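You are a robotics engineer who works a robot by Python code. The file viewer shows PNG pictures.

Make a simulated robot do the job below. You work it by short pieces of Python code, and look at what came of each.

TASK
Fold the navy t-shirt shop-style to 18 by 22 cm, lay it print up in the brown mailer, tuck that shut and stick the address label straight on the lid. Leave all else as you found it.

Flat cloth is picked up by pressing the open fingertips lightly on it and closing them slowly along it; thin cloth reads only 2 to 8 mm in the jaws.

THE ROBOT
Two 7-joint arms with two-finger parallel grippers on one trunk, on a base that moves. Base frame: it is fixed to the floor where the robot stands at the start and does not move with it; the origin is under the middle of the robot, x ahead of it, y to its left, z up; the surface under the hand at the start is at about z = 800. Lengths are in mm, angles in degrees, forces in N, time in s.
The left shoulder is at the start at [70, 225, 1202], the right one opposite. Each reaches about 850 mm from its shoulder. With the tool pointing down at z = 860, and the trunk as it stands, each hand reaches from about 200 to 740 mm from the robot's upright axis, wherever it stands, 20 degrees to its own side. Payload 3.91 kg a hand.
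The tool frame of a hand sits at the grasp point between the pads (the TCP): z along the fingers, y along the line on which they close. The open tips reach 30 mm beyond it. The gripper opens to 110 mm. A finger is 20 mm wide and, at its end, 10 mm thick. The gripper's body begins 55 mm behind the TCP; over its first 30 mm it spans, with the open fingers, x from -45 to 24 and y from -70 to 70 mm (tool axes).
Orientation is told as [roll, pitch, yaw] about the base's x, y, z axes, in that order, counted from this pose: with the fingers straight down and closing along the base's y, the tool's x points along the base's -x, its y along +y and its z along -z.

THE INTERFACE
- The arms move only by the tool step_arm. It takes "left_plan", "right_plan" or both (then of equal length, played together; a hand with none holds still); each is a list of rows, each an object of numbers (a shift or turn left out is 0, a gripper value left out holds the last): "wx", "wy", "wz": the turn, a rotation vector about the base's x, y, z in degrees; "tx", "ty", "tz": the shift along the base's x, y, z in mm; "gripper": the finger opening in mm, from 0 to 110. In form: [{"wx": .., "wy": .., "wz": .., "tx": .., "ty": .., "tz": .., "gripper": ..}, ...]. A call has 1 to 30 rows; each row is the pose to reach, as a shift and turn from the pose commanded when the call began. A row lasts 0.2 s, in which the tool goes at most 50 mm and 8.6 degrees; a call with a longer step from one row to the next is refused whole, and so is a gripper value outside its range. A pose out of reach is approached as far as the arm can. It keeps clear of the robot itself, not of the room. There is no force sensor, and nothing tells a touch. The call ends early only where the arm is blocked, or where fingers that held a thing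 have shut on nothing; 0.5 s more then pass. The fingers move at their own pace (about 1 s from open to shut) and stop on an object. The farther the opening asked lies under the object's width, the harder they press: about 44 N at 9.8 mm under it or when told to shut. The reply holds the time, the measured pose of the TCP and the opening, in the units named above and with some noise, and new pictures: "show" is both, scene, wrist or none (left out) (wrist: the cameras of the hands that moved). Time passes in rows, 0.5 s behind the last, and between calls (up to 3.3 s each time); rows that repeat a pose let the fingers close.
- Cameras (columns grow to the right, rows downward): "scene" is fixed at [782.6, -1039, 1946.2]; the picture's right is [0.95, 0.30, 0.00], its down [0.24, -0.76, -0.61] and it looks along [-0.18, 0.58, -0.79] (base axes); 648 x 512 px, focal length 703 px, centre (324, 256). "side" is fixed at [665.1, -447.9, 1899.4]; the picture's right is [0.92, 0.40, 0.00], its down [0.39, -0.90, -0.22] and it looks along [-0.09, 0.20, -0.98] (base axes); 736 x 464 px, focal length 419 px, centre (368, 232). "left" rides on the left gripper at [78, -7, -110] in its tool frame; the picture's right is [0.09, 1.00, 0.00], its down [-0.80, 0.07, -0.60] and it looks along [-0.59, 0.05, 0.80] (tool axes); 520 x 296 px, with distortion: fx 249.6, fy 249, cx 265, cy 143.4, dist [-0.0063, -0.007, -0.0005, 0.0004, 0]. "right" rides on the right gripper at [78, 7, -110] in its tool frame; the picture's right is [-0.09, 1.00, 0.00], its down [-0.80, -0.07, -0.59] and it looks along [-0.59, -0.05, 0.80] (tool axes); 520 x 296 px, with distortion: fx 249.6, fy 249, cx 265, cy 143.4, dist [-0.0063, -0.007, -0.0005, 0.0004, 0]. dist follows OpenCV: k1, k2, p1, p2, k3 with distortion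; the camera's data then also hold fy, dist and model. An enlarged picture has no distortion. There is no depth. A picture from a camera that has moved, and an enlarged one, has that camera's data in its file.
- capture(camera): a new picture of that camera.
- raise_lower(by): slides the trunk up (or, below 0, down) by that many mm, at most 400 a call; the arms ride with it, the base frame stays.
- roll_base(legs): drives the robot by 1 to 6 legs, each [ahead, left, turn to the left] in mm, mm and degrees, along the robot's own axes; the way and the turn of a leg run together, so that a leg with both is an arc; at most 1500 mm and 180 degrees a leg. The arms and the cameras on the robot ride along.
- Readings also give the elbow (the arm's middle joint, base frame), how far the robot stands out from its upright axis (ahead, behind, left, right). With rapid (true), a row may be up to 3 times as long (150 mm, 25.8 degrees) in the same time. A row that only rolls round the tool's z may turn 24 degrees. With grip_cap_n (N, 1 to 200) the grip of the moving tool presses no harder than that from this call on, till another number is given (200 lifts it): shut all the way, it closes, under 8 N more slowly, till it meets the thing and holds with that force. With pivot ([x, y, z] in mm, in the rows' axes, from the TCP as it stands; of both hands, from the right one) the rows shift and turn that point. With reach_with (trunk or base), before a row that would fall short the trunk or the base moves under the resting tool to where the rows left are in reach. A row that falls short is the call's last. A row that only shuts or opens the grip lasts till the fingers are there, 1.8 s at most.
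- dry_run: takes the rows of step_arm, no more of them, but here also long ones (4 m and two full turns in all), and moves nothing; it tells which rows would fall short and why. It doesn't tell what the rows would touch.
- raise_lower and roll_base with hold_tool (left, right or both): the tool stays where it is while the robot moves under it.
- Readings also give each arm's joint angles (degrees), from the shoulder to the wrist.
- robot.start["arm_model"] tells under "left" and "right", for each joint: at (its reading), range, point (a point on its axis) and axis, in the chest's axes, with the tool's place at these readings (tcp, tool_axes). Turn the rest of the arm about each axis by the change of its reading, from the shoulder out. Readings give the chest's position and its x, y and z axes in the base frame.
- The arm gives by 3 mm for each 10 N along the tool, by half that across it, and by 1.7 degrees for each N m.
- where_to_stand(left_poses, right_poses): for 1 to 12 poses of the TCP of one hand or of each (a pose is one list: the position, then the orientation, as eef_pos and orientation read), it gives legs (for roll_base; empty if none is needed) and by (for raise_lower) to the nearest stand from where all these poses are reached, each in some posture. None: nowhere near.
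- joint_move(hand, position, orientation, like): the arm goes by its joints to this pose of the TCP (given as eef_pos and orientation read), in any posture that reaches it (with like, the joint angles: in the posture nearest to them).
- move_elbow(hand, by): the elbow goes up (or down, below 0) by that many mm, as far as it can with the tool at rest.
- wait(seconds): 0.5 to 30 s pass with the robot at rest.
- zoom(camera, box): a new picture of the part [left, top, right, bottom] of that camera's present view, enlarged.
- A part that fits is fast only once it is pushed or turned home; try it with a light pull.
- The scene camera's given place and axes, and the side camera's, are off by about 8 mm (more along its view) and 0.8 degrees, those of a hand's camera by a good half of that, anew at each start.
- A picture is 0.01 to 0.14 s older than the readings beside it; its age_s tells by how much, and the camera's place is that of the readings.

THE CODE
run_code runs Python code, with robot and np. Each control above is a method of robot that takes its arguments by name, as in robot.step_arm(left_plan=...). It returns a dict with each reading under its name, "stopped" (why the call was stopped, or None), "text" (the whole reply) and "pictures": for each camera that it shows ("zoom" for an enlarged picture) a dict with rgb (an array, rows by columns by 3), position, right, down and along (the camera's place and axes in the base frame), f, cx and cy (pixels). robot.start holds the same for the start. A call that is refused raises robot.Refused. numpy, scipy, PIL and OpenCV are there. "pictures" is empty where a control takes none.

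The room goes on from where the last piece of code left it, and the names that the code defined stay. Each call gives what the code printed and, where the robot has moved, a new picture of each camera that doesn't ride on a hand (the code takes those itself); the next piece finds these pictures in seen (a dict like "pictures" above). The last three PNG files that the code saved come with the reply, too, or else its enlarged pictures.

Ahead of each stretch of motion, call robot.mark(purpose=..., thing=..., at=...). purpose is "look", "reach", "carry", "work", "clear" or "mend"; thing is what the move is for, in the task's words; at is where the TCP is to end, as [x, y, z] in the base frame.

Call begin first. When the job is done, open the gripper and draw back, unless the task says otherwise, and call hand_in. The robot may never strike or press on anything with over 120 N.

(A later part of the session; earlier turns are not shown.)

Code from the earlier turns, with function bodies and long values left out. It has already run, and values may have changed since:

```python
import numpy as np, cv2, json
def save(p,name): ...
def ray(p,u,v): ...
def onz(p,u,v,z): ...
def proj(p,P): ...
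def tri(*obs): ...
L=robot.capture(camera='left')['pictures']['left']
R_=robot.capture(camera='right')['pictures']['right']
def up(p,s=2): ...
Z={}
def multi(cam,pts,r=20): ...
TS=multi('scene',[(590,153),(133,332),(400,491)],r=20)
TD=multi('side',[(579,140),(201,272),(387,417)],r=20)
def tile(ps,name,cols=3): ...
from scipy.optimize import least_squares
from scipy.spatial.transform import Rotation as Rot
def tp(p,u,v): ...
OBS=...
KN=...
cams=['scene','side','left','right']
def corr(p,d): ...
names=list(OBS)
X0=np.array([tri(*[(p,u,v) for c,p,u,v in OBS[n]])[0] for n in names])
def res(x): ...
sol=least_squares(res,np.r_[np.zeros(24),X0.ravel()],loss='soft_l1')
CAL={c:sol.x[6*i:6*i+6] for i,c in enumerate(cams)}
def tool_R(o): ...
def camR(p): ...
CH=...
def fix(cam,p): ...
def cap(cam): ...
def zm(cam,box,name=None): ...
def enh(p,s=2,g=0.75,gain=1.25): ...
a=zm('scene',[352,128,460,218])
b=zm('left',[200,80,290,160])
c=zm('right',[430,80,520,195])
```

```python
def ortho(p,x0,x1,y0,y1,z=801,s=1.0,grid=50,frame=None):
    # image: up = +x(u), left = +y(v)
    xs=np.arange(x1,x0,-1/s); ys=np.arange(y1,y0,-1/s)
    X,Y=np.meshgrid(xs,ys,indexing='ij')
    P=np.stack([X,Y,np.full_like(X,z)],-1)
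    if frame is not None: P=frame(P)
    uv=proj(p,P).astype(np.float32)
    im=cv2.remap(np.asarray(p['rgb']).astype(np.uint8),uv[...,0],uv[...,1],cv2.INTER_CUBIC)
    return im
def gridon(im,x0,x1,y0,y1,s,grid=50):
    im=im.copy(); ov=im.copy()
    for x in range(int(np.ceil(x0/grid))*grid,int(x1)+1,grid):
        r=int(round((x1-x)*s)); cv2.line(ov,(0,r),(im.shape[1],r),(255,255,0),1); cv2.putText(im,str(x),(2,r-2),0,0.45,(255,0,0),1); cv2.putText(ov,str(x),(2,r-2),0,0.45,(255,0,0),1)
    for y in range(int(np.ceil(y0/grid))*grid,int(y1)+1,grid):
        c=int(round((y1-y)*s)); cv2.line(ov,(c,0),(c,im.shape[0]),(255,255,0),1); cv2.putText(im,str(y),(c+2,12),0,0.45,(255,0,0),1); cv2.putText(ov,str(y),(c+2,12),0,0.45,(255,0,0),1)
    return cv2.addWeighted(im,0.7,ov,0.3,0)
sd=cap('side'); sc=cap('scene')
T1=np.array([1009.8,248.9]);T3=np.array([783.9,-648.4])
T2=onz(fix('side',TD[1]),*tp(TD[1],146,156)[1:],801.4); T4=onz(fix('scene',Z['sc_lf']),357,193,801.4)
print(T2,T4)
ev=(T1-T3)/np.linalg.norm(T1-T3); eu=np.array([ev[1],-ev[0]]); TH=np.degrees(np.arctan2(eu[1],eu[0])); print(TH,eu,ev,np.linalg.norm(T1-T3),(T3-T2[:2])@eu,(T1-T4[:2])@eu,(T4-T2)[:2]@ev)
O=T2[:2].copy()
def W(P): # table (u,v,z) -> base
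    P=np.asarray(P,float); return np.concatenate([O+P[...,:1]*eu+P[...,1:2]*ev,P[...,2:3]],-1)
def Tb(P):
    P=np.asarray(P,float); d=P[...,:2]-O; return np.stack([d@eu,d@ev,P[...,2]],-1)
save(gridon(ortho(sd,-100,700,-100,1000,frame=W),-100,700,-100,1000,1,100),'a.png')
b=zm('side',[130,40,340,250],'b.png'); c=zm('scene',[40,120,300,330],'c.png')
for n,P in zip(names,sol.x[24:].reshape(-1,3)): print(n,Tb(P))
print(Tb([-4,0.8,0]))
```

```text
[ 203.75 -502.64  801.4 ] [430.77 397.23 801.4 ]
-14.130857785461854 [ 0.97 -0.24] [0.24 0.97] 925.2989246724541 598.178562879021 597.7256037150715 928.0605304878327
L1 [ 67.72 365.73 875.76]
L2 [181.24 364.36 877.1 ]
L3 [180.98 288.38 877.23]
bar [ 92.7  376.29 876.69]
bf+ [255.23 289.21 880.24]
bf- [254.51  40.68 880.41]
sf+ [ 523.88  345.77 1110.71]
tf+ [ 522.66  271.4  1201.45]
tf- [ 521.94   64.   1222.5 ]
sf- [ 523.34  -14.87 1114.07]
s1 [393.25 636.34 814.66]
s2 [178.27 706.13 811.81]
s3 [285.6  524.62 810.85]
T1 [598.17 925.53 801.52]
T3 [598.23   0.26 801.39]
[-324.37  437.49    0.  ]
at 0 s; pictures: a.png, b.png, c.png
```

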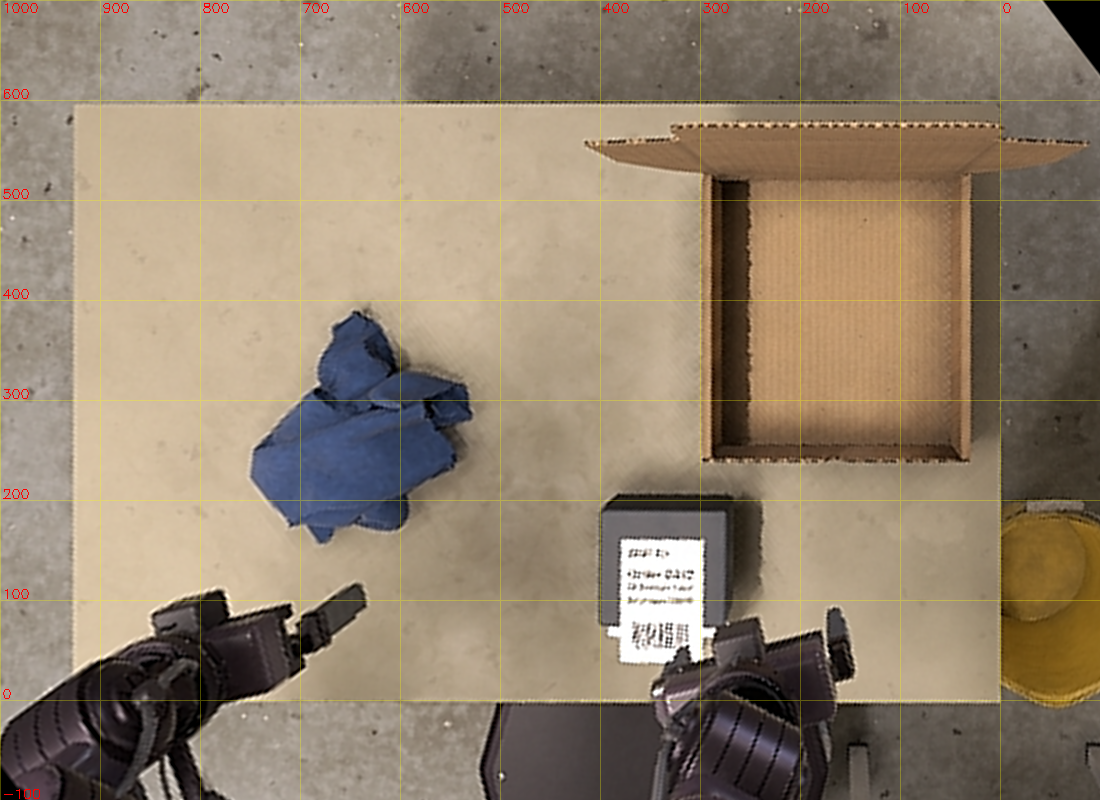

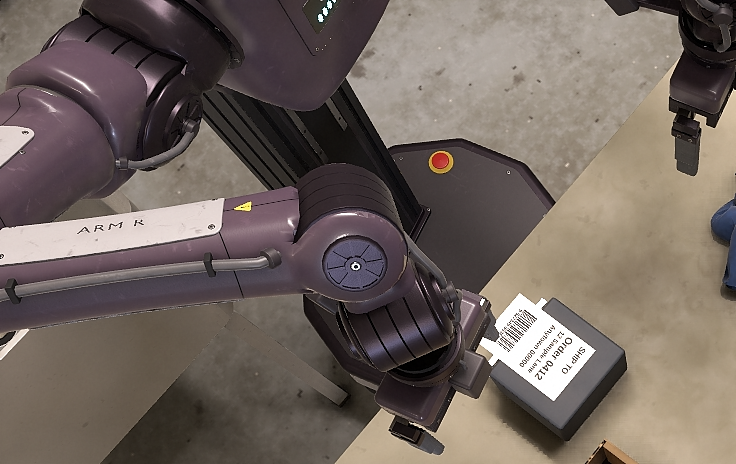

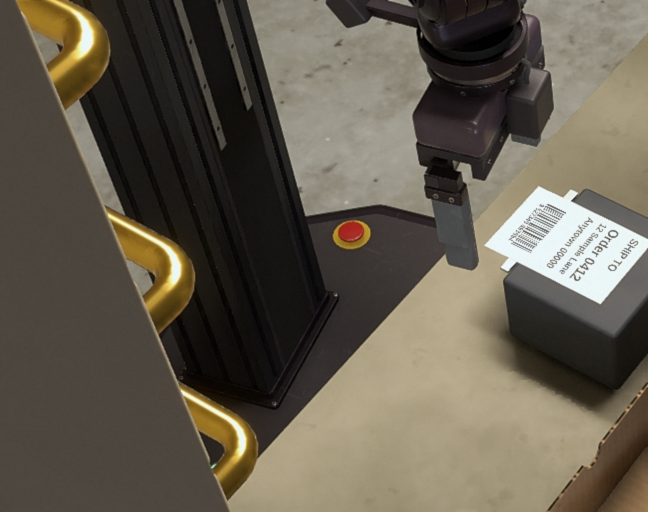

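```python
print(tri((b,441,160),(c,351,233)), tri((b,457,139),(c,381,205)))
zb=tri((b,457,139),(c,381,205))[0][2]
for q in [(385,147),(457,139),(522,162),(556,203),(303,302),(330,350)]: print(onz(b,*q,zb))
print('column',onz(c,338,295,zb),onz(c,275,405,zb))
print('feet',Tb(onz(sd,163,291,0)),Tb(onz(sd,222,220,0)), 'white table corner',Tb(onz(sd,75,85,750)),Tb(onz(sd,145,170,750)))
print('legs',Tb(onz(sc,203,486,0)),Tb(onz(sc,505,335,0)))
def pose(u,v,z,yaw=0,roll=0,pitch=0): return list(W([u,v,z]))+[roll,pitch,yaw+TH]
r=robot.where_to_stand(left_poses=[pose(540,880,830),pose(60,880,830),pose(540,650,830),pose(60,650,830)],right_poses=[pose(540,430,830),pose(60,460,830),pose(540,650,830),pose(60,650,830)])
print(r['text'])
```

```text
(array([-80.05, 187.32, 267.85]), [0.1, 0.1]) (array([-61.25, 234.18, 279.89]), [3.9, 3.9])
[-185.59  165.02  279.89]
[-65.54 234.28 279.89]
[ 70.03 239.51 279.89]
[165.08 188.1  279.89]
[-183.33 -174.7   279.89]
[ -94.35 -237.18  279.89]
column [-47.25  81.37 279.89] [-48.23 -92.42 279.89]
feet [-397.05 -288.84    0.  ] [-404.34  120.57    0.  ] white table corner [-714.37  185.47  750.  ] [-351.65  115.95  750.  ]
legs [47.82 12.95  0.  ] [571.97 905.93   0.  ]
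legs: None
by: None
at 0 s; pictures: scene, side
```

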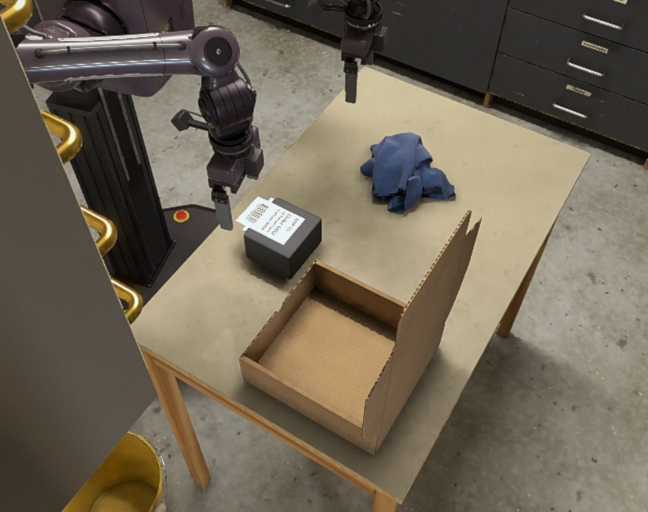

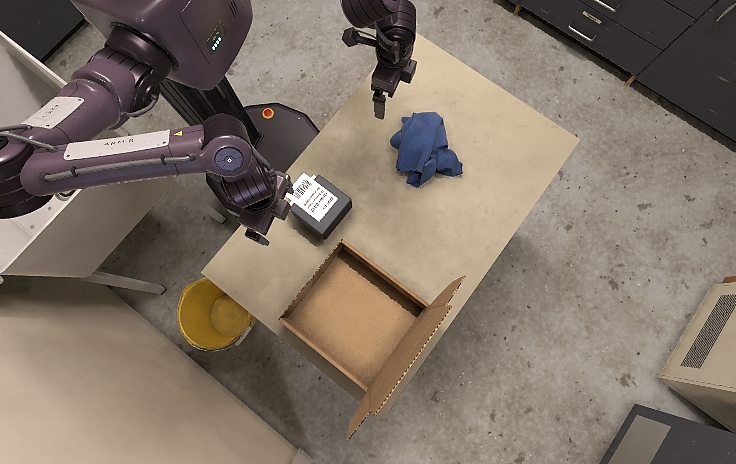

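```python
AM=robot.start['arm_model']
def rotm(a,th):
    a=np.asarray(a,float);a=a/np.linalg.norm(a);K=np.array([[0,-a[2],a[1]],[a[2],0,-a[0]],[-a[1],a[0],0]]);t=np.radians(th)
    return np.eye(3)+np.sin(t)*K+(1-np.cos(t))*K@K
def fk(h,q,full=False):
    m=AM[h];R=np.eye(3);t=np.zeros(3);pts=[];axs=[]
    for i in range(7):
        p=np.array(m['point'][i]);a=np.array(m['axis'][i])
        pts.append(R@p+t);axs.append(R@a)
        Ri=rotm(a,q[i]-m['at'][i]); t=R@(p-Ri@p)+t; R=R@Ri
    P=R@np.array(m['tcp'])+t; A=R@np.array(m['tool_axes']).T
    return (P,A,np.array(pts),np.array(axs)) if full else (P,A)
def ik(h,P,A,q0,it=60,margin=3):
    lo,hi=np.array(AM[h]['range']).T; lo=lo+margin;hi=hi-margin; q=np.clip(np.array(q0,float),lo,hi)
    for k in range(it):
        p,a,pts,axs=fk(h,q,True)
        e=np.r_[P-p,200*Rot.from_matrix(A@a.T).as_rotvec()]
        if np.linalg.norm(e)<0.5: break
        J=np.vstack([np.cross(axs,p-pts).T,200*axs.T])
        free=np.ones(7,bool)
        for _ in range(3):
            Jf=J*free; dq=np.degrees(Jf.T@np.linalg.solve(Jf@Jf.T+400*np.eye(6),e))
            bad=((q<=lo+1e-6)&(dq<0))|((q>=hi-1e-6)&(dq>0))
            if not bad.any(): break
            free&=~bad
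        m=np.abs(dq).max()
        if m>15: dq*=15/m
        q=np.clip(q+dq,lo,hi)
    return q,np.linalg.norm(e)
# poses in the table frame, for a robot square to the table at (bu,bv), chest height cz
def TR(yaw=0,pitch=0,roll=0): return tool_R([roll,pitch,yaw])
QS={'left':np.array(AM['left']['at']),'right':np.array(AM['right']['at'])}
def reach(h,uvz,A,bu,bv,cz=1202,seeds=None):
    P=np.array(uvz,float)-[bu+8,bv,cz]
    best=(None,1e9)
    for s in (seeds or [QS[h]]):
        r=ik(h,P,A,s)
        if r[1]<best[1]: best=r
        if r[1]<1: break
    return best
for cz in (1202,1100):
  for h in('left','right'):
    print(h,cz)
    for u in range(550,0,-100):
        print(u,[int(reach(h,[u,v,830],TR(),-200,640,cz)[1]) for v in range(900,350,-75)])
```

```text
left 1202
550 [50, 52, 59, 70, 81, 108, 137, 182]
450 [0, 0, 0, 6, 24, 55, 97, 145]
350 [0, 0, 0, 0, 0, 13, 47, 87]
250 [0, 0, 0, 0, 0, 0, 19, 65]
150 [0, 0, 2, 19, 28, 29, 19, 51]
50 [0, 1, 28, 48, 61, 65, 59, 57]
right 1202
550 [414, 364, 317, 274, 236, 205, 179, 160]
450 [370, 317, 267, 225, 183, 148, 116, 95]
350 [336, 280, 230, 184, 137, 98, 65, 40]
250 [313, 258, 204, 151, 105, 63, 26, 0]
150 [304, 246, 192, 138, 90, 45, 4, 0]
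50 [308, 247, 193, 141, 93, 50, 12, 0]
left 1100
550 [45, 45, 49, 62, 71, 94, 126, 163]
450 [0, 0, 0, 0, 17, 46, 87, 123]
350 [0, 0, 0, 0, 0, 7, 43, 85]
250 [0, 0, 0, 0, 6, 4, 16, 60]
150 [0, 0, 23, 42, 52, 53, 45, 59]
50 [38, 40, 57, 81, 96, 99, 90, 89]
right 1100
550 [377, 326, 278, 237, 200, 168, 139, 120]
450 [332, 279, 232, 186, 142, 107, 79, 58]
350 [299, 243, 191, 142, 98, 60, 28, 2]
250 [279, 224, 165, 115, 67, 25, 0, 0]
150 [271, 216, 159, 110, 65, 31, 0, 0]
50 [275, 219, 169, 126, 92, 62, 42, 36]
at 0 s; pictures: none, as the robot has not moved
```

```python
rng=np.random.default_rng(0)
def seeds(h,n=12):
    lo,hi=np.array(AM[h]['range']).T
    return [QS['left'],QS['right']]+[lo+(hi-lo)*rng.random(7) for _ in range(n)]
import time;t0=time.time()
for cz in (1202,1100,1300):
  for h in('right',):
    print(h,cz)
    for u in range(550,0,-100):
        print(u,[int(reach(h,[u,v,830],TR(),-200,640,cz,seeds(h,6))[1]) for v in range(900,350,-75)])
print(time.time()-t0)
for s in seeds('right',20):
    q,e=ik('right',np.array([450,-150,-370.]),TR(),s)
    if e<1: print(q.round(0), fk('right',q,True)[2][3].round(0))
print(fk('right',[0,0,0,2,0,0,0],True))
```

```text
right 1202
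550 [175, 133, 98, 67, 50, 38, 31, 31]
450 [126, 94, 45, 0, 0, 0, 0, 0]
350 [82, 43, 9, 0, 0, 0, 0, 0]
250 [60, 14, 0, 0, 0, 0, 0, 0]
150 [46, 20, 0, 0, 0, 0, 0, 0]
50 [24, 0, 0, 0, 0, 0, 0, 0]
right 1100
550 [159, 122, 83, 69, 34, 21, 44, 15]
450 [119, 78, 42, 0, 0, 0, 0, 0]
350 [80, 38, 3, 0, 0, 0, 0, 0]
250 [55, 11, 5, 0, 0, 0, 0, 0]
150 [56, 45, 0, 52, 0, 20, 0, 0]
50 [46, 11, 0, 50, 0, 19, 39, 36]
right 1300
550 [191, 154, 121, 90, 76, 77, 56, 56]
450 [134, 103, 64, 25, 4, 0, 0, 0]
350 [92, 52, 7, 0, 0, 0, 0, 0]
250 [62, 18, 0, 0, 0, 0, 0, 0]
150 [38, 0, 0, 0, 0, 0, 0, 0]
50 [18, 0, 0, 0, 0, 0, 0, 0]
10.6071035861969
[ 103.   30. -128.  102.  -57.    5.  159.] [ 329. -359.   49.]
[ 78.  38. -95.  98. -79. -11. 149.] [ 309. -392.  -50.]
[   6.    3.  -16.  106.   12. -112.    4.] [ 120. -233. -295.]
[   5.   -5.   -6.  106.  -12. -112.   18.] [ 112. -194. -295.]
[ 77.  38. -93.  97. -80. -11. 149.] [ 308. -392.  -55.]
[   6.    3.  -15.  106.   11. -112.    4.] [ 119. -232. -295.]
[ 76.  38. -92.  97. -81. -12. 148.] [ 307. -392.  -58.]
[  83.   37. -101.   98.  -76.   -8.  150.] [ 313. -390.  -34.]
[ 76.  38. -92.  97. -81. -12. 148.] [ 307. -392.  -58.]
[   5.   -5.   -6.  106.  -12. -112.   18.] [ 112. -194. -295.]
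(array([  87.96, -224.27, -849.42]), array([[-1.  , -0.  ,  0.04],
       [-0.  ,  1.  , -0.  ],
       [-0.04, -0.  , -1.  ]]), array([[  65.4 , -153.3 ,    0.7 ],
       [  65.4 , -223.3 ,    0.8 ],
       [  65.73, -223.37,  -89.14],
       [  86.58, -223.63, -299.13],
       [  77.65, -224.03, -584.67],
       [  80.56, -224.07, -659.56],
       [  82.69, -224.14, -714.52]]), array([[ 0.  , -1.  ,  0.  ],
       [-1.  ,  0.  , -0.  ],
       [ 0.  , -0.  , -1.  ],
       [-0.  , -1.  ,  0.  ],
       [-1.  , -0.  , -0.04],
       [ 0.  , -1.  ,  0.  ],
       [ 0.04, -0.  , -1.  ]]))
at 0 s; pictures: none, as the robot has not moved
```

```python
A_=zm('side',[395,150,455,195]); save(enh(A_),'a.png')
B_=zm('scene',[362,165,432,220]); save(enh(B_),'b.png')
print('cabinet',Tb(onz(sd,630,82,0)),Tb(onz(sd,517,13,0)))
```

```text
cabinet [ 751.26 1893.43    0.  ] [  83.07 1888.75   -0.  ]
at 0 s; pictures: a.png, b.png
```

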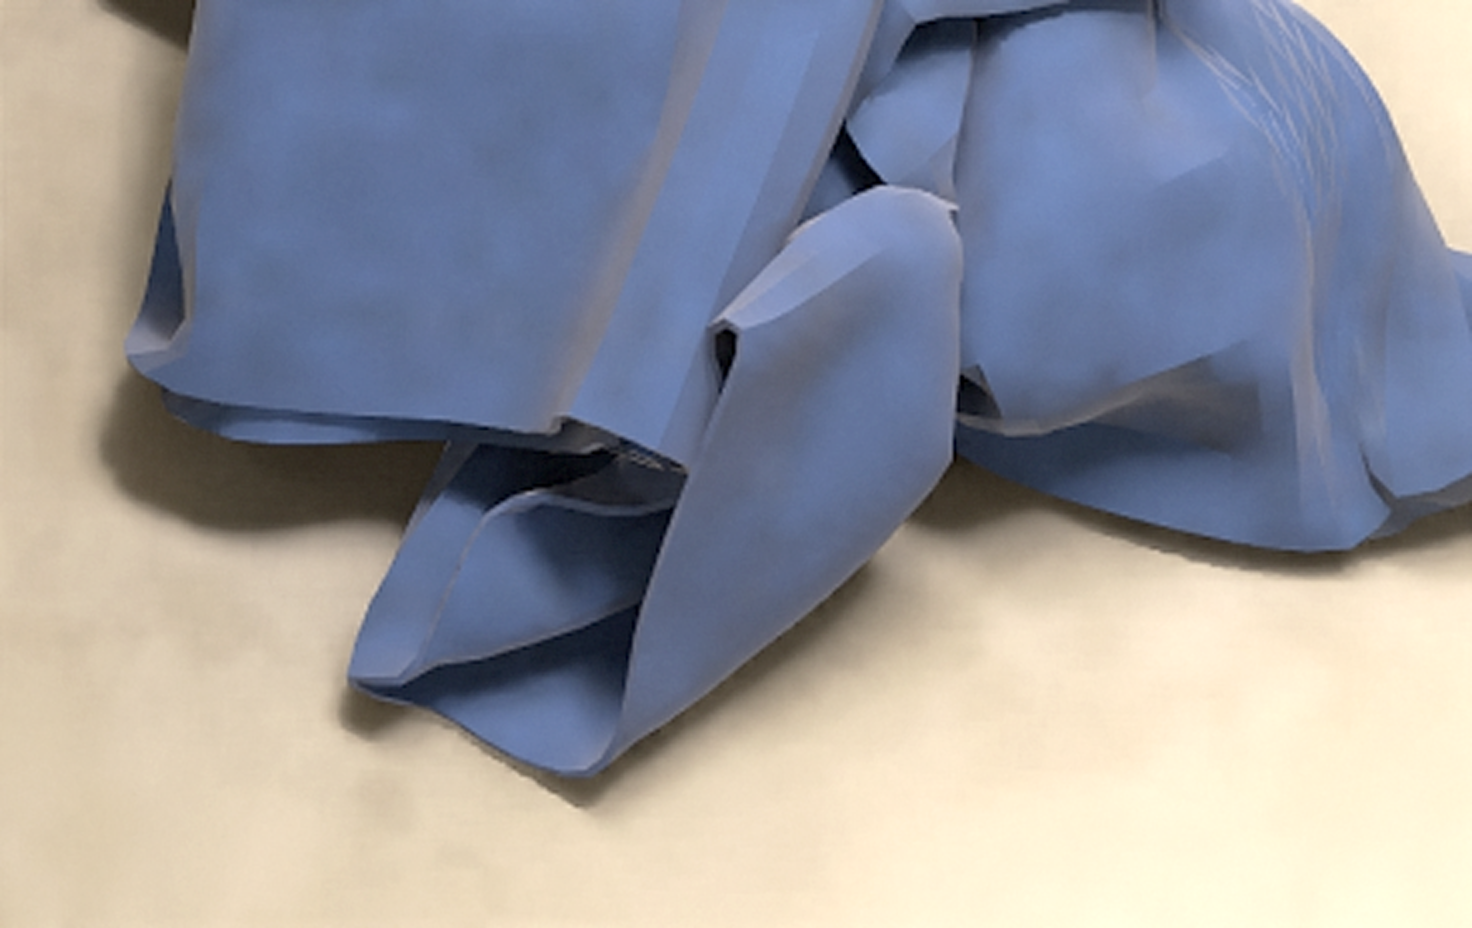

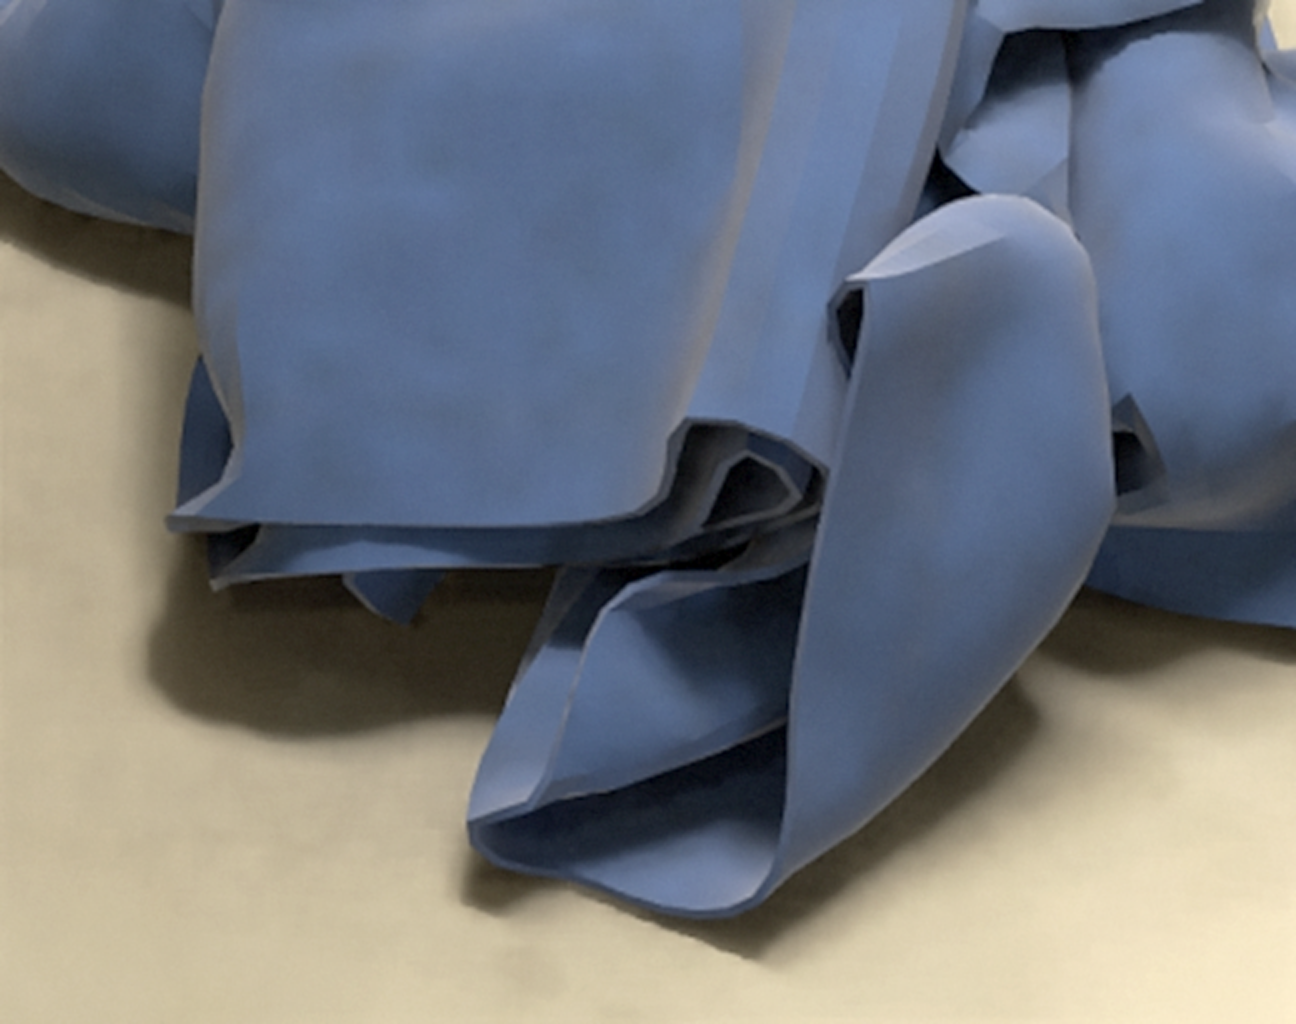

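```python
def tt(*obs,s=2):
    X,e=tri(*[(p,(u+0.5)/s-0.5,(v+0.5)/s-0.5) for p,u,v in obs]); return Tb(X).round(1),e
print('C1',tt((A_,730,325),(B_,860,280)))
print('peak',tt((A_,885,188),(B_,995,197)))
print('low',tt((A_,590,775),(B_,735,915)), tt((A_,350,682),(B_,470,825)))
print('side',tt((A_,952,460),(B_,1115,505)))
print('top near',tt((A_,128,358),(B_,168,520)), tt((A_,165,400),(B_,215,587)))
print('pleat',tt((A_,560,417),(B_,688,420)), tt((A_,687,472),(B_,830,472)))
print('C2?',Tb(onz(B_,205,312,802)))
```

```text
C1 (array([304.5, 571.9, 870.5]), [0.2, 0.2])
peak (array([307.2, 604.2, 856.5]), [0.3, 0.3])
low (array([317. , 533.9, 805.8]), [1.4, 1.4]) (array([286.2, 523.1, 813.7]), [0.2, 0.2])
side (array([333.4, 588.1, 834.4]), [0.2, 0.2])
top near (array([237.5, 538.5, 822.9]), [0.3, 0.3]) (array([243.3, 540.1, 813.2]), [0.2, 0.2])
pleat (array([293.1, 553.9, 857.4]), [0.5, 0.5]) (array([309.4, 559. , 853.3]), [0.1, 0.1])
C2? [261.12 556.07 802.  ]
at 0 s; pictures: none, as the robot has not moved
```

```python
Rz=rotm([0,0,1],TH)
ST=dict(robot.start)
CMD={}
def sync(r,hands=('left','right')):
    for h in hands: CMD[h]=[np.array(r[h+'_eef_pos'],float),tool_R(r[h+'_orientation'])]
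def note(r):
    ST.update({k:v for k,v in r.items() if k not in('pictures',)}); return r
def ori(Rm): return Rot.from_matrix(Rm@np.diag([-1.,1,-1])).as_euler('xyz',degrees=True)
def show(r=None):
    r=r or ST
    for h in('left','right'):
        print(h,'uvz',Tb(r[h+'_eef_pos']).round(1),'rpy',ori(Rz.T@tool_R(r[h+'_orientation'])).round(1),'grip',r[h+'_grip_width'],'q',np.round(r[h+'_joint angles']))
    b=r['robot x, y, heading']; print('t',r['t'],'stopped',r['stopped'],'base',Tb([b[0],b[1],0])[:2].round(1),round(b[2]-TH,1),'chest z',r['chest position'][2])
def drive(bu,bv,dh=0,**kw):
    b=ST['robot x, y, heading']; d=W([bu,bv,0])[:2]-b[:2]; turn=TH+dh-b[2]
    a=np.radians(b[2]+turn/2); leg=[float(d@[np.cos(a),np.sin(a)]),float(d@[-np.sin(a),np.cos(a)]),float(turn)]
    r=note(robot.roll_base(legs=[leg],**kw)); sync(r); return r
sync(robot.start)
robot.mark(purpose='reach',thing='navy t-shirt',at=[float(x) for x in W([316,582,878])])
r=drive(-205,640); show(); print(r['text'])
```

```text
left uvz [ 311.9  663.1 1083.1] rpy [-0.   0.1 -0.4] grip 109.9 q [ 126.   10. -114.   83.  -78.   37.  159.]
right uvz [ 197.8  312.2 1070.9] rpy [ 0.1  0.1 -0.4] grip 109.9 q [-16. 126.  26. 120. -76.  32. 138.]
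t 2.4 stopped None base [-199.2  632.5] -0.5 chest z 1202.1
t: 2.4
left_eef_pos: [668.1, 64.3, 1083.1]
left_orientation: [0.0, 0.1, -14.5]
left_grip_width: 109.9
left_joint angles: [125.7, 9.8, -113.9, 82.7, -78.2, 36.8, 159.3]
left_elbow: [538.0, 334.0, 1370.0]
right_eef_pos: [471.8, -248.2, 1070.9]
right_orientation: [0.1, 0.1, -14.5]
right_grip_width: 109.9
right_joint angles: [-15.9, 126.4, 25.8, 120.2, -75.5, 32.5, 137.9]
right_elbow: [184.0, -318.0, 1375.0]
trunk travel left (down, up): [-697.0, 243.0]
robot x, y, heading: [165.0, 159.4, -14.6]
stands out: [560.0, 260.0, 330.0, 540.0]
chest position: [170.4, 160.7, 1202.1]
chest axes: [[0.9681, -0.2504, -0.0042], [0.2504, 0.9681, 0.001], [0.0038, -0.002, 1.0]]
at 2 s; pictures: scene, side
```

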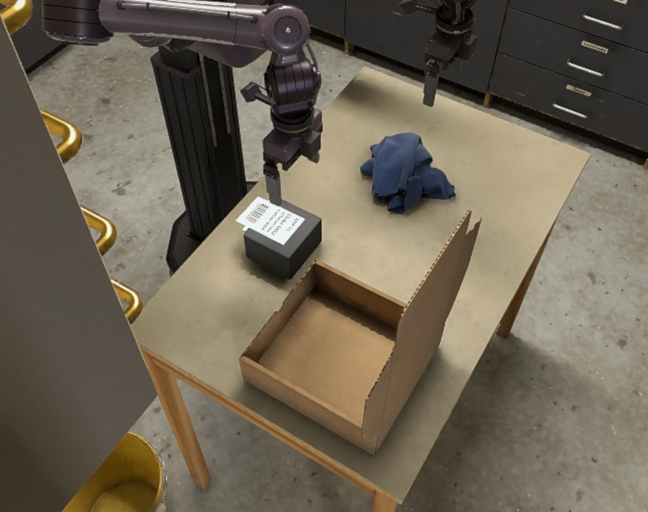

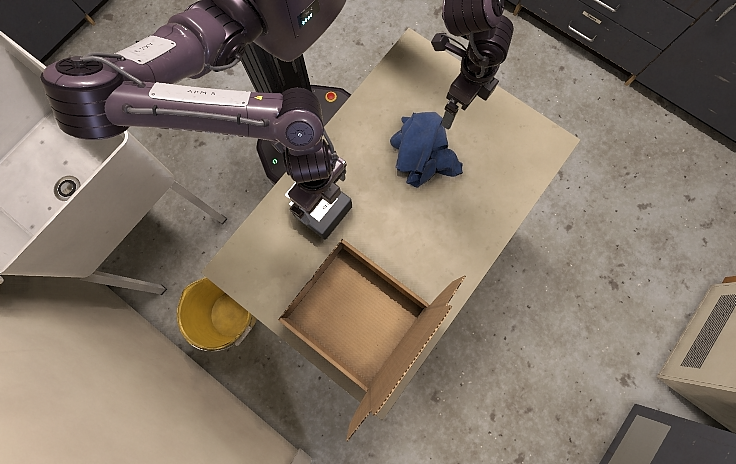

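```python
def tipdraw(p,hands=('left','right'),s=1,im=None):
    im=np.ascontiguousarray(np.asarray(p['rgb']).astype(np.uint8)) if im is None else im
    for h in hands:
        P=np.array(ST[h+'_eef_pos']);Rm=tool_R(ST[h+'_orientation']);g=ST[h+'_grip_width']/2
        for sg in(-1,1):
            q=np.array([[-10,sg*g,30],[10,sg*g,30],[10,sg*(g+10),30],[-10,sg*(g+10),30]])@Rm.T+P
            cv2.polylines(im,[np.round((proj(p,q)+0.5)*s-0.5).astype(np.int32)],True,(255,0,0),1)
    return im
def zat(cam,uvz,half):
    p=CAM[cam] if cam in CAM else cap(cam); P=W(uvz); c=proj(p,P); d=(P-p['position'])@p['along']; r=half*p['f']/d
    h,w=p['rgb'].shape[:2]; rx=r*w/h
    box=[max(0,c[0]-rx),max(0,c[1]-r),min(w,c[0]+rx),min(h,c[1]+r)]
    return zm(cam,box)
CAM={'scene':cap('scene'),'side':cap('side')}
a=zat('scene',[312,600,1060],70); b=zat('side',[312,600,1060],80)
save(np.vstack([tipdraw(a)[:,:648],tipdraw(b)[:,44:692]]),'a.png')
l=cap('left'); r_=cap('right'); save(np.vstack([tipdraw(l,['left'],2,enh(l,2,1,1)),tipdraw(r_,['right'],2,enh(r_,2,1,1))]),'b.png')
```

```text
at 2 s; pictures: a.png, b.png
```

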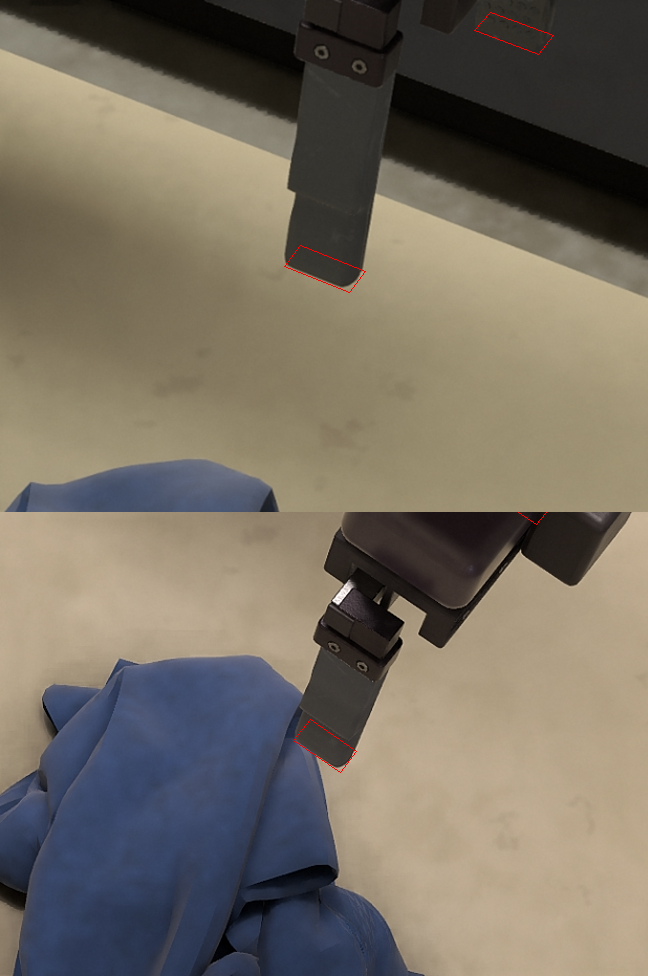

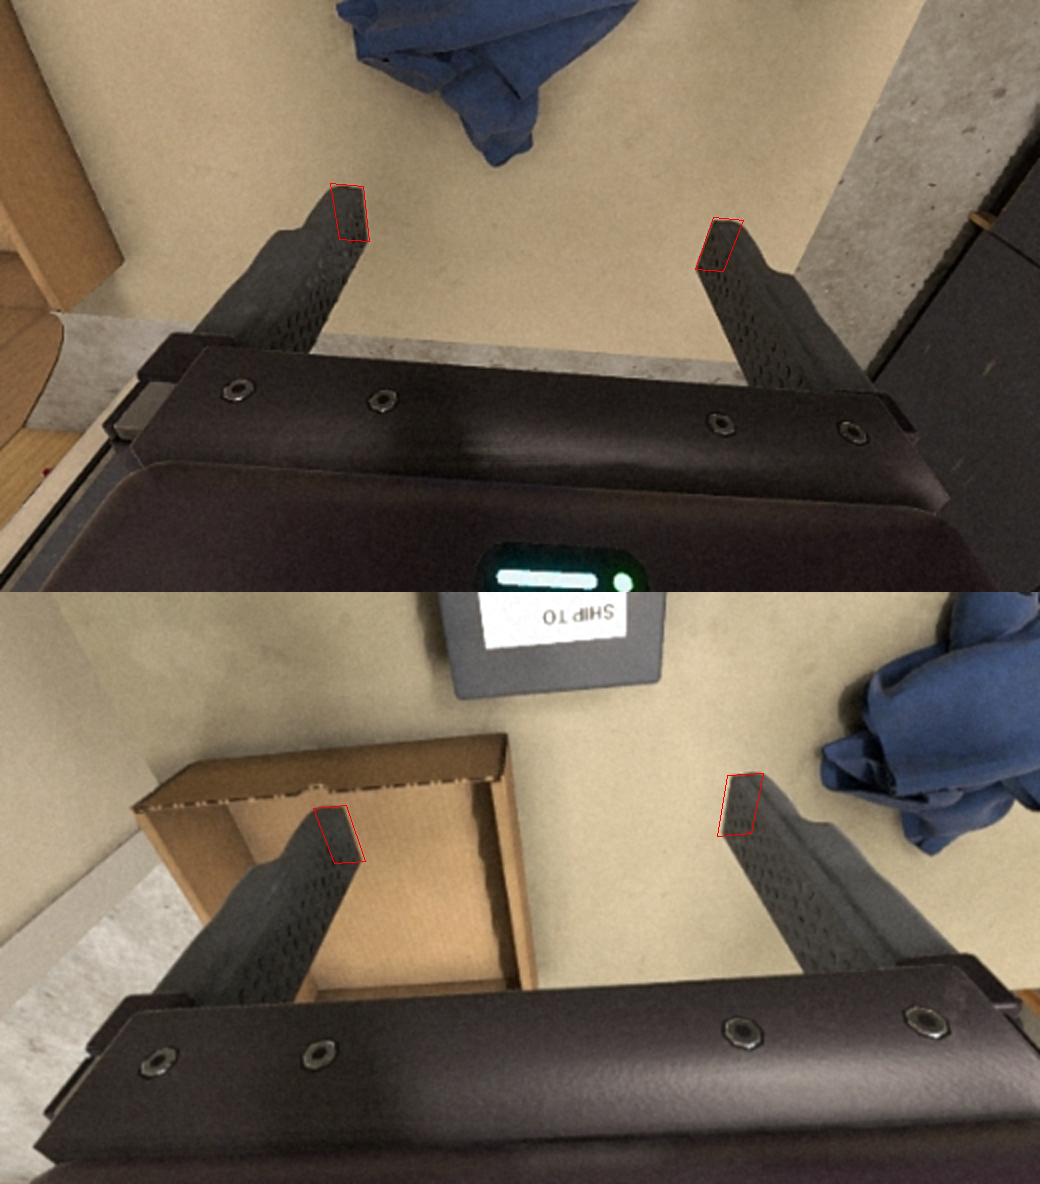

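```python
from scipy.interpolate import PchipInterpolator
from scipy.spatial.transform import Slerp
def TRb(yaw=0,pitch=0,roll=0): return Rz@TR(yaw,pitch,roll)
def cur(h): return Tb(CMD[h][0]), Rz.T@CMD[h][1]
def dense(h,wps,smooth=True,N=400):
    # wps: list of (uvz or None, R_table or None, grip or None); returns dense arrays over s in [0,len(wps)]
    P,Rm=cur(h); Ps=[P];Rs=[Rm];Gs=[GR[h]]
    for w in wps:
        w=list(w)+[None]*(3-len(w))
        Ps.append(np.array(w[0],float) if w[0] is not None else Ps[-1]); Rs.append(w[1] if w[1] is not None else Rs[-1]); Gs.append(w[2] if w[2] is not None else Gs[-1])
    k=np.arange(len(Ps)); s=np.linspace(0,len(wps),N*len(wps)+1)
    Pd=PchipInterpolator(k,np.array(Ps))(s) if smooth else np.stack([np.interp(s,k,np.array(Ps)[:,i]) for i in range(3)],1)
    Rd=Slerp(k,Rot.from_matrix(np.array(Rs)))(s); Gd=np.interp(s,k,Gs)
    return Pd,Rd,Gd
GR={'left':110.,'right':110.}
def plan(left=None,right=None,v=40,w=7.5,gv=25,smooth=True,ease=True,hold=0):
    D={h:dense(h,x,smooth) for h,x in(('left',left),('right',right)) if x}
    c=0
    for Pd,Rd,Gd in D.values():
        dp=np.linalg.norm(np.diff(Pd,axis=0),axis=1)/v; dr=np.degrees((Rd[1:]*Rd[:-1].inv()).magnitude())/w; dg=np.abs(np.diff(Gd))/gv
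        c=np.maximum(c,np.maximum(np.maximum(dp,dr),dg))
    C=np.r_[0,np.cumsum(c+1e-9)]; tot=C[-1]
    if ease and tot>2.5:
        n=int(np.ceil(tot+1.2)); sp=np.ones(n); sp[0]=0.5; sp[-1]=0.35; sp[-2]=0.85 if n>3 else 1
        while sp.sum()<tot: sp=np.insert(sp,1,1.)
        cs=np.cumsum(sp)/sp.sum()*tot
    else:
        n=max(1,int(np.ceil(tot))); cs=np.arange(1,n+1)/n*tot
    idx=np.clip(np.searchsorted(C,cs),0,len(C)-1); idx[-1]=len(C)-1; idx=np.r_[idx,[idx[-1]]*hold].astype(int)
    return {h:[(W(Pd[i]),Rz@Rd[int(i)].as_matrix(),float(Gd[i])) for i in idx] for h,(Pd,Rd,Gd) in D.items()}
def rows(h,seq):
    P0,Rm0=CMD[h]; out=[]
    for P,Rm,g in seq:
        t=P-P0; wv=np.degrees(Rot.from_matrix(Rm@Rm0.T).as_rotvec())
        out.append(dict(tx=float(t[0]),ty=float(t[1]),tz=float(t[2]),wx=float(wv[0]),wy=float(wv[1]),wz=float(wv[2]),gripper=round(float(np.clip(g,0,110)),1)))
    return out
def dry(pl):
    n=len(next(iter(pl.values()))); ii=np.unique(np.round(np.linspace(0,n-1,min(n,30))).astype(int))
    r=robot.dry_run(**{h+'_plan':rows(h,[s[i] for i in ii]) for h,s in pl.items()}); print(n,'rows;',r['text']); return r
def run(pl,quiet=False,**kw):
    n=len(next(iter(pl.values()))); k=int(np.ceil(n/30)); bounds=np.round(np.linspace(0,n,k+1)).astype(int)
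    for a,b in zip(bounds[:-1],bounds[1:]):
        r=note(robot.step_arm(**{h+'_plan':rows(h,s[a:b]) for h,s in pl.items()},**kw))
        bad=False
        for h,s in pl.items():
            CMD[h]=[s[b-1][0].copy(),s[b-1][1].copy()]; GR[h]=s[b-1][2]
            e=np.linalg.norm(CMD[h][0]-r[h+'_eef_pos']); er=np.degrees(Rot.from_matrix(CMD[h][1]@tool_R(r[h+'_orientation']).T).magnitude())
            if e>3 or er>1.5: print('!!',h,'off by',(Tb(r[h+'_eef_pos'])-Tb(CMD[h][0])).round(1),round(er,1))
        if r['stopped'] or 'short' in r['text']:
            print('STOP',r['text']); sync(r,list(pl)); bad=True; break
    if not quiet: show()
    return not bad
def mark(p,thing,uvz): robot.mark(purpose=p,thing=thing,at=[round(float(x),1) for x in W(uvz)])
def chestT():
    return np.array(ST['chest position']),np.array(ST['chest axes']).T
def ikT(h,uvz,Rt,q0=None):
    c,A=chestT(); return ik(h,A.T@(W(uvz)-c),A.T@Rz@Rt,q0 if q0 is not None else ST[h+'_joint angles'])
pl=plan(right=[([300,520,1000],TR(60),50),([316,582,930],TR(90),36),([316,582,878],)])
dry(pl)
for s in ([103,30,-128,102,-57,5,70],[120,15,-115,90,-70,30,70],[140,45,-140,100,-70,30,70]):
    print(ikT('right',[316,575,950],TR(90),s))
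```

```text
15 rows; right hand would fall short: row 7, 8, 9, 10, 11, 12, 13, 14, 15 (row 7: joint 1, 2, 5 at its end (1 is at the shoulder); short by 4.0 mm and 1.0 degrees; the last pose is in reach with the trunk moved by 100.0 mm; with reach_with the robot looks for a place from which the rows are in reach)
(array([ 111.42,   14.12, -118.8 ,   86.45,  -67.9 ,   22.09,   71.02]), np.float64(0.07698435121234222))
(array([ 112.56,   13.63, -120.43,   86.89,  -66.27,   23.12,   71.87]), np.float64(0.1921035988608936))
(array([ 118.35,   10.36, -128.98,   88.85,  -57.03,   28.44,   76.83]), np.float64(0.049652287527314876))
at 2 s; pictures: scene, side
```

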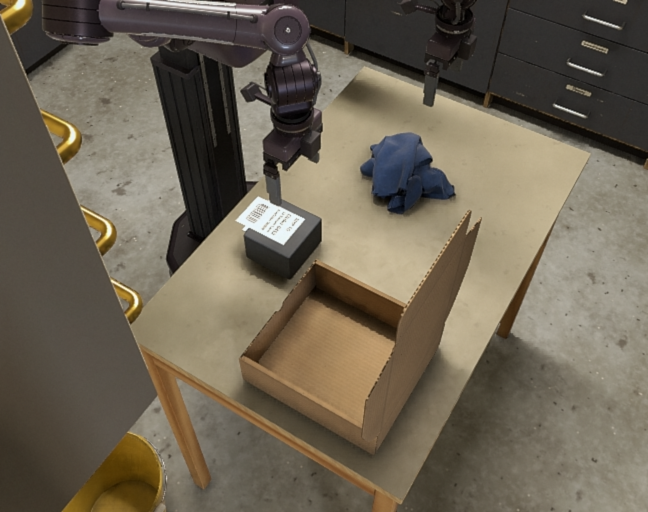

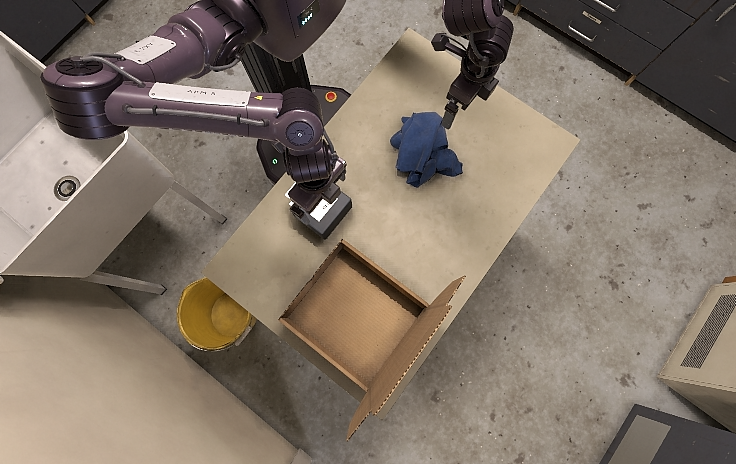

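```python
def fkT(h,q):
    c,A=chestT(); P,Rm,pts,_=fk(h,q,True); return Tb(A@P+c),Rz.T@A@Rm,Tb(pts@A.T+c)
q0=np.array(ST['right_joint angles']); q1=ikT('right',[312,560,970],TR(90),[120,15,-115,90,-70,30,70])[0]
for s in np.linspace(0,1,11):
    P,Rm,pts=fkT('right',q0+(q1-q0)*s); print(round(s,1),P.round(0),Rm[:,2].round(2),'elbow',pts[3].round(0),'wrist',pts[5].round(0))
```

```text
0.0 [ 194.  314. 1073.] [ 0. -0. -1.] elbow [ -64.  175. 1375.] wrist [ 193.  314. 1263.]
0.1 [ 194.  274. 1066.] [ 0.07  0.16 -0.98] elbow [-106.  142. 1334.] wrist [ 180.  243. 1253.]
0.2 [ 198.  264. 1041.] [ 0.13  0.34 -0.93] elbow [-126.  121. 1279.] wrist [ 173.  200. 1218.]
0.3 [ 210.  287. 1011.] [ 0.15  0.51 -0.85] elbow [-120.  112. 1221.] wrist [ 182.  191. 1173.]
0.4 [230. 339. 987.] [ 0.12  0.64 -0.76] elbow [ -89.  115. 1172.] wrist [ 208.  217. 1132.]
0.5 [248. 408. 974.] [ 0.03  0.72 -0.7 ] elbow [ -40.  131. 1142.] wrist [ 242.  272. 1106.]
0.6 [258. 482. 969.] [-0.08  0.72 -0.69] elbow [  17.  158. 1136.] wrist [ 273.  344. 1099.]
0.7 [259. 544. 966.] [-0.18  0.65 -0.74] elbow [  73.  194. 1156.] wrist [ 292.  420. 1107.]
0.8 [260. 581. 960.] [-0.21  0.49 -0.84] elbow [ 116.  238. 1198.] wrist [ 301.  487. 1120.]
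0.9 [275. 587. 956.] [-0.16  0.27 -0.95] elbow [ 139.  288. 1255.] wrist [ 305.  535. 1137.]
1.0 [312. 560. 970.] [ 0.  0. -1.] elbow [ 138.  341. 1318.] wrist [ 312.  560. 1160.]
at 2 s; pictures: none, as the robot has not moved
```

```python
mark('reach','navy t-shirt',[230,830,1050])
run(plan(left=[([230,830,1050],TR(-30),70)]))
mark('reach','navy t-shirt hem corner',[316,582,878])
def jm(h,uvz,Rt,like=None):
    kw=dict(hand=h,position=[float(x) for x in W(uvz)],orientation=[float(x) for x in ori(Rz@Rt)])
    if like is not None: kw['like']=[float(x) for x in like]
    r=note(robot.joint_move(**kw)); sync(r,[h]); show(); return r
jm('right',[312,560,970],TR(90),q1)
r1=zm('right',[150,0,370,190]); save(enh(r1),'a.png')
```

```text
left uvz [ 228.8  830.8 1050.7] rpy [ -0.1  -0.2 -30.2] grip 69.0 q [ 139.   43. -127.  118.  -73.   30.  128.]
right uvz [ 197.5  312.3 1071. ] rpy [ 0.1  0.1 -0.5] grip 109.9 q [-16. 126.  26. 120. -76.  33. 138.]
t 5.0 stopped None base [-199.2  632.5] -0.5 chest z 1201.4
left uvz [ 228.8  832.4 1050.5] rpy [ -0.1  -0.2 -30.2] grip 69.0 q [ 139.   43. -127.  118.  -73.   29.  128.]
right uvz [311.8 560.2 970.2] rpy [ 0.1 -0.1 90.1] grip 109.9 q [ 114.   18. -117.   90.  -71.   22.   70.]
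t 10.7 stopped None base [-199.2  632.5] -0.5 chest z 1202.1
at 11 s; pictures: scene, side, a.png
```

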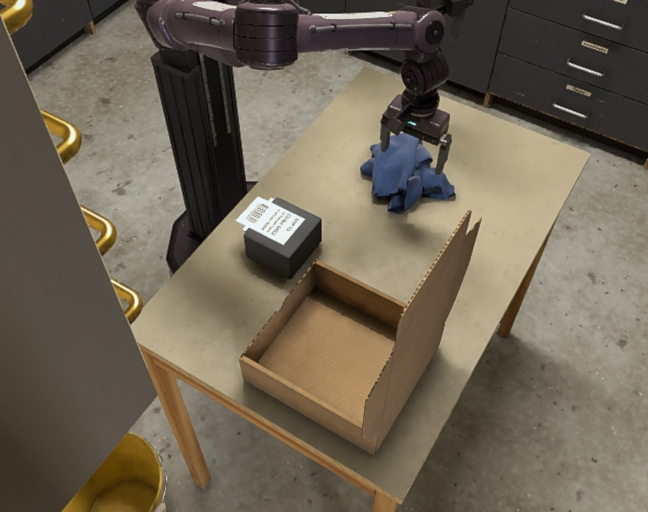

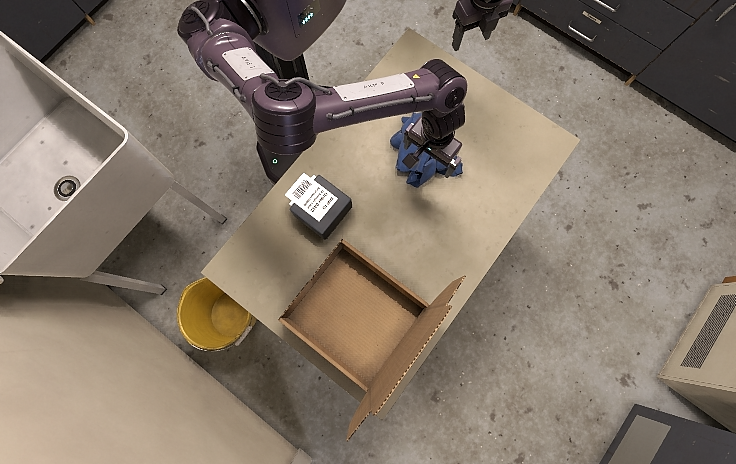

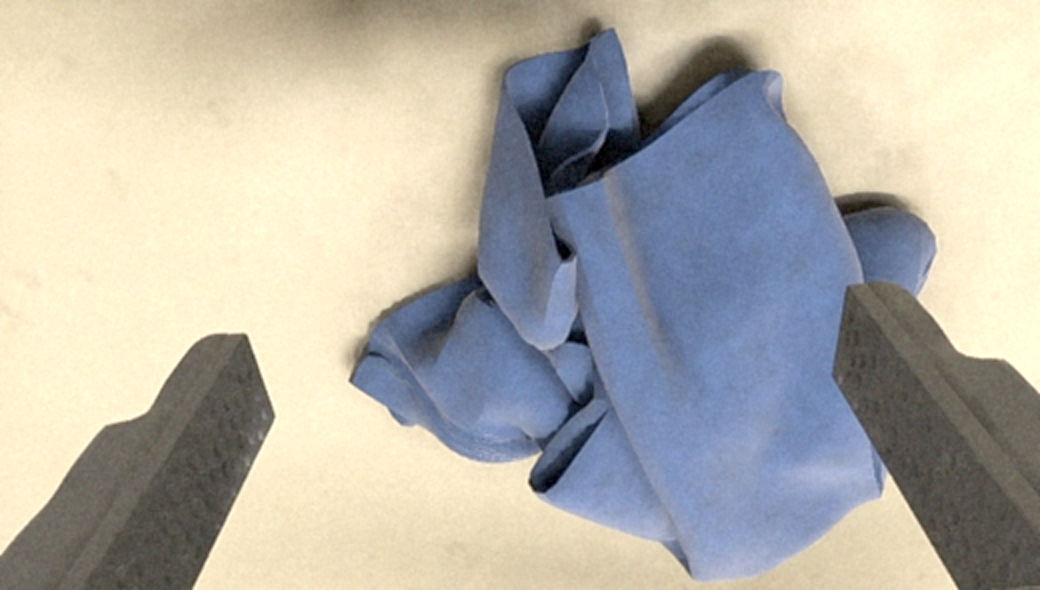

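```python
print('C1',tt((A_,730,325),(B_,860,280),(r1,563,262)), tt((A_,687,472),(B_,830,472),(r1,548,197)))
for q in [(575,270),(590,340),(610,400)]: print(Tb(onz(r1,q[0]/2,q[1]/2,853)))
pl=plan(right=[([315,580,925],TR(90),40),([316,583,876],TR(90),32)],v=30,gv=30,hold=1)
run(pl)
r2=zm('right',[170,40,370,190]); save(enh(r2),'a.png')
save(enh(zat('scene',[310,580,860],70),1),'b.png')
```

```text
C1 (array([305.4, 571.3, 871.9]), [0.9, 0.5, 1.2]) (array([309.3, 559.9, 852.3]), [0.5, 0.1, 0.6])
[302.79 583.14 853.  ]
[299.27 607.31 853.  ]
[293.5  630.73 853.  ]
left uvz [ 228.6  832.5 1050.5] rpy [ -0.1  -0.2 -30.2] grip 69.0 q [ 139.   43. -127.  118.  -73.   29.  128.]
right uvz [316.2 582.9 875.5] rpy [-0.   0.3 89.8] grip 33.1 q [ 103.   12. -121.   83.  -63.   15.   72.]
t 12.3 stopped None base [-199.2  632.5] -0.5 chest z 1202.6
at 12 s; pictures: scene, side, a.png, b.png
```

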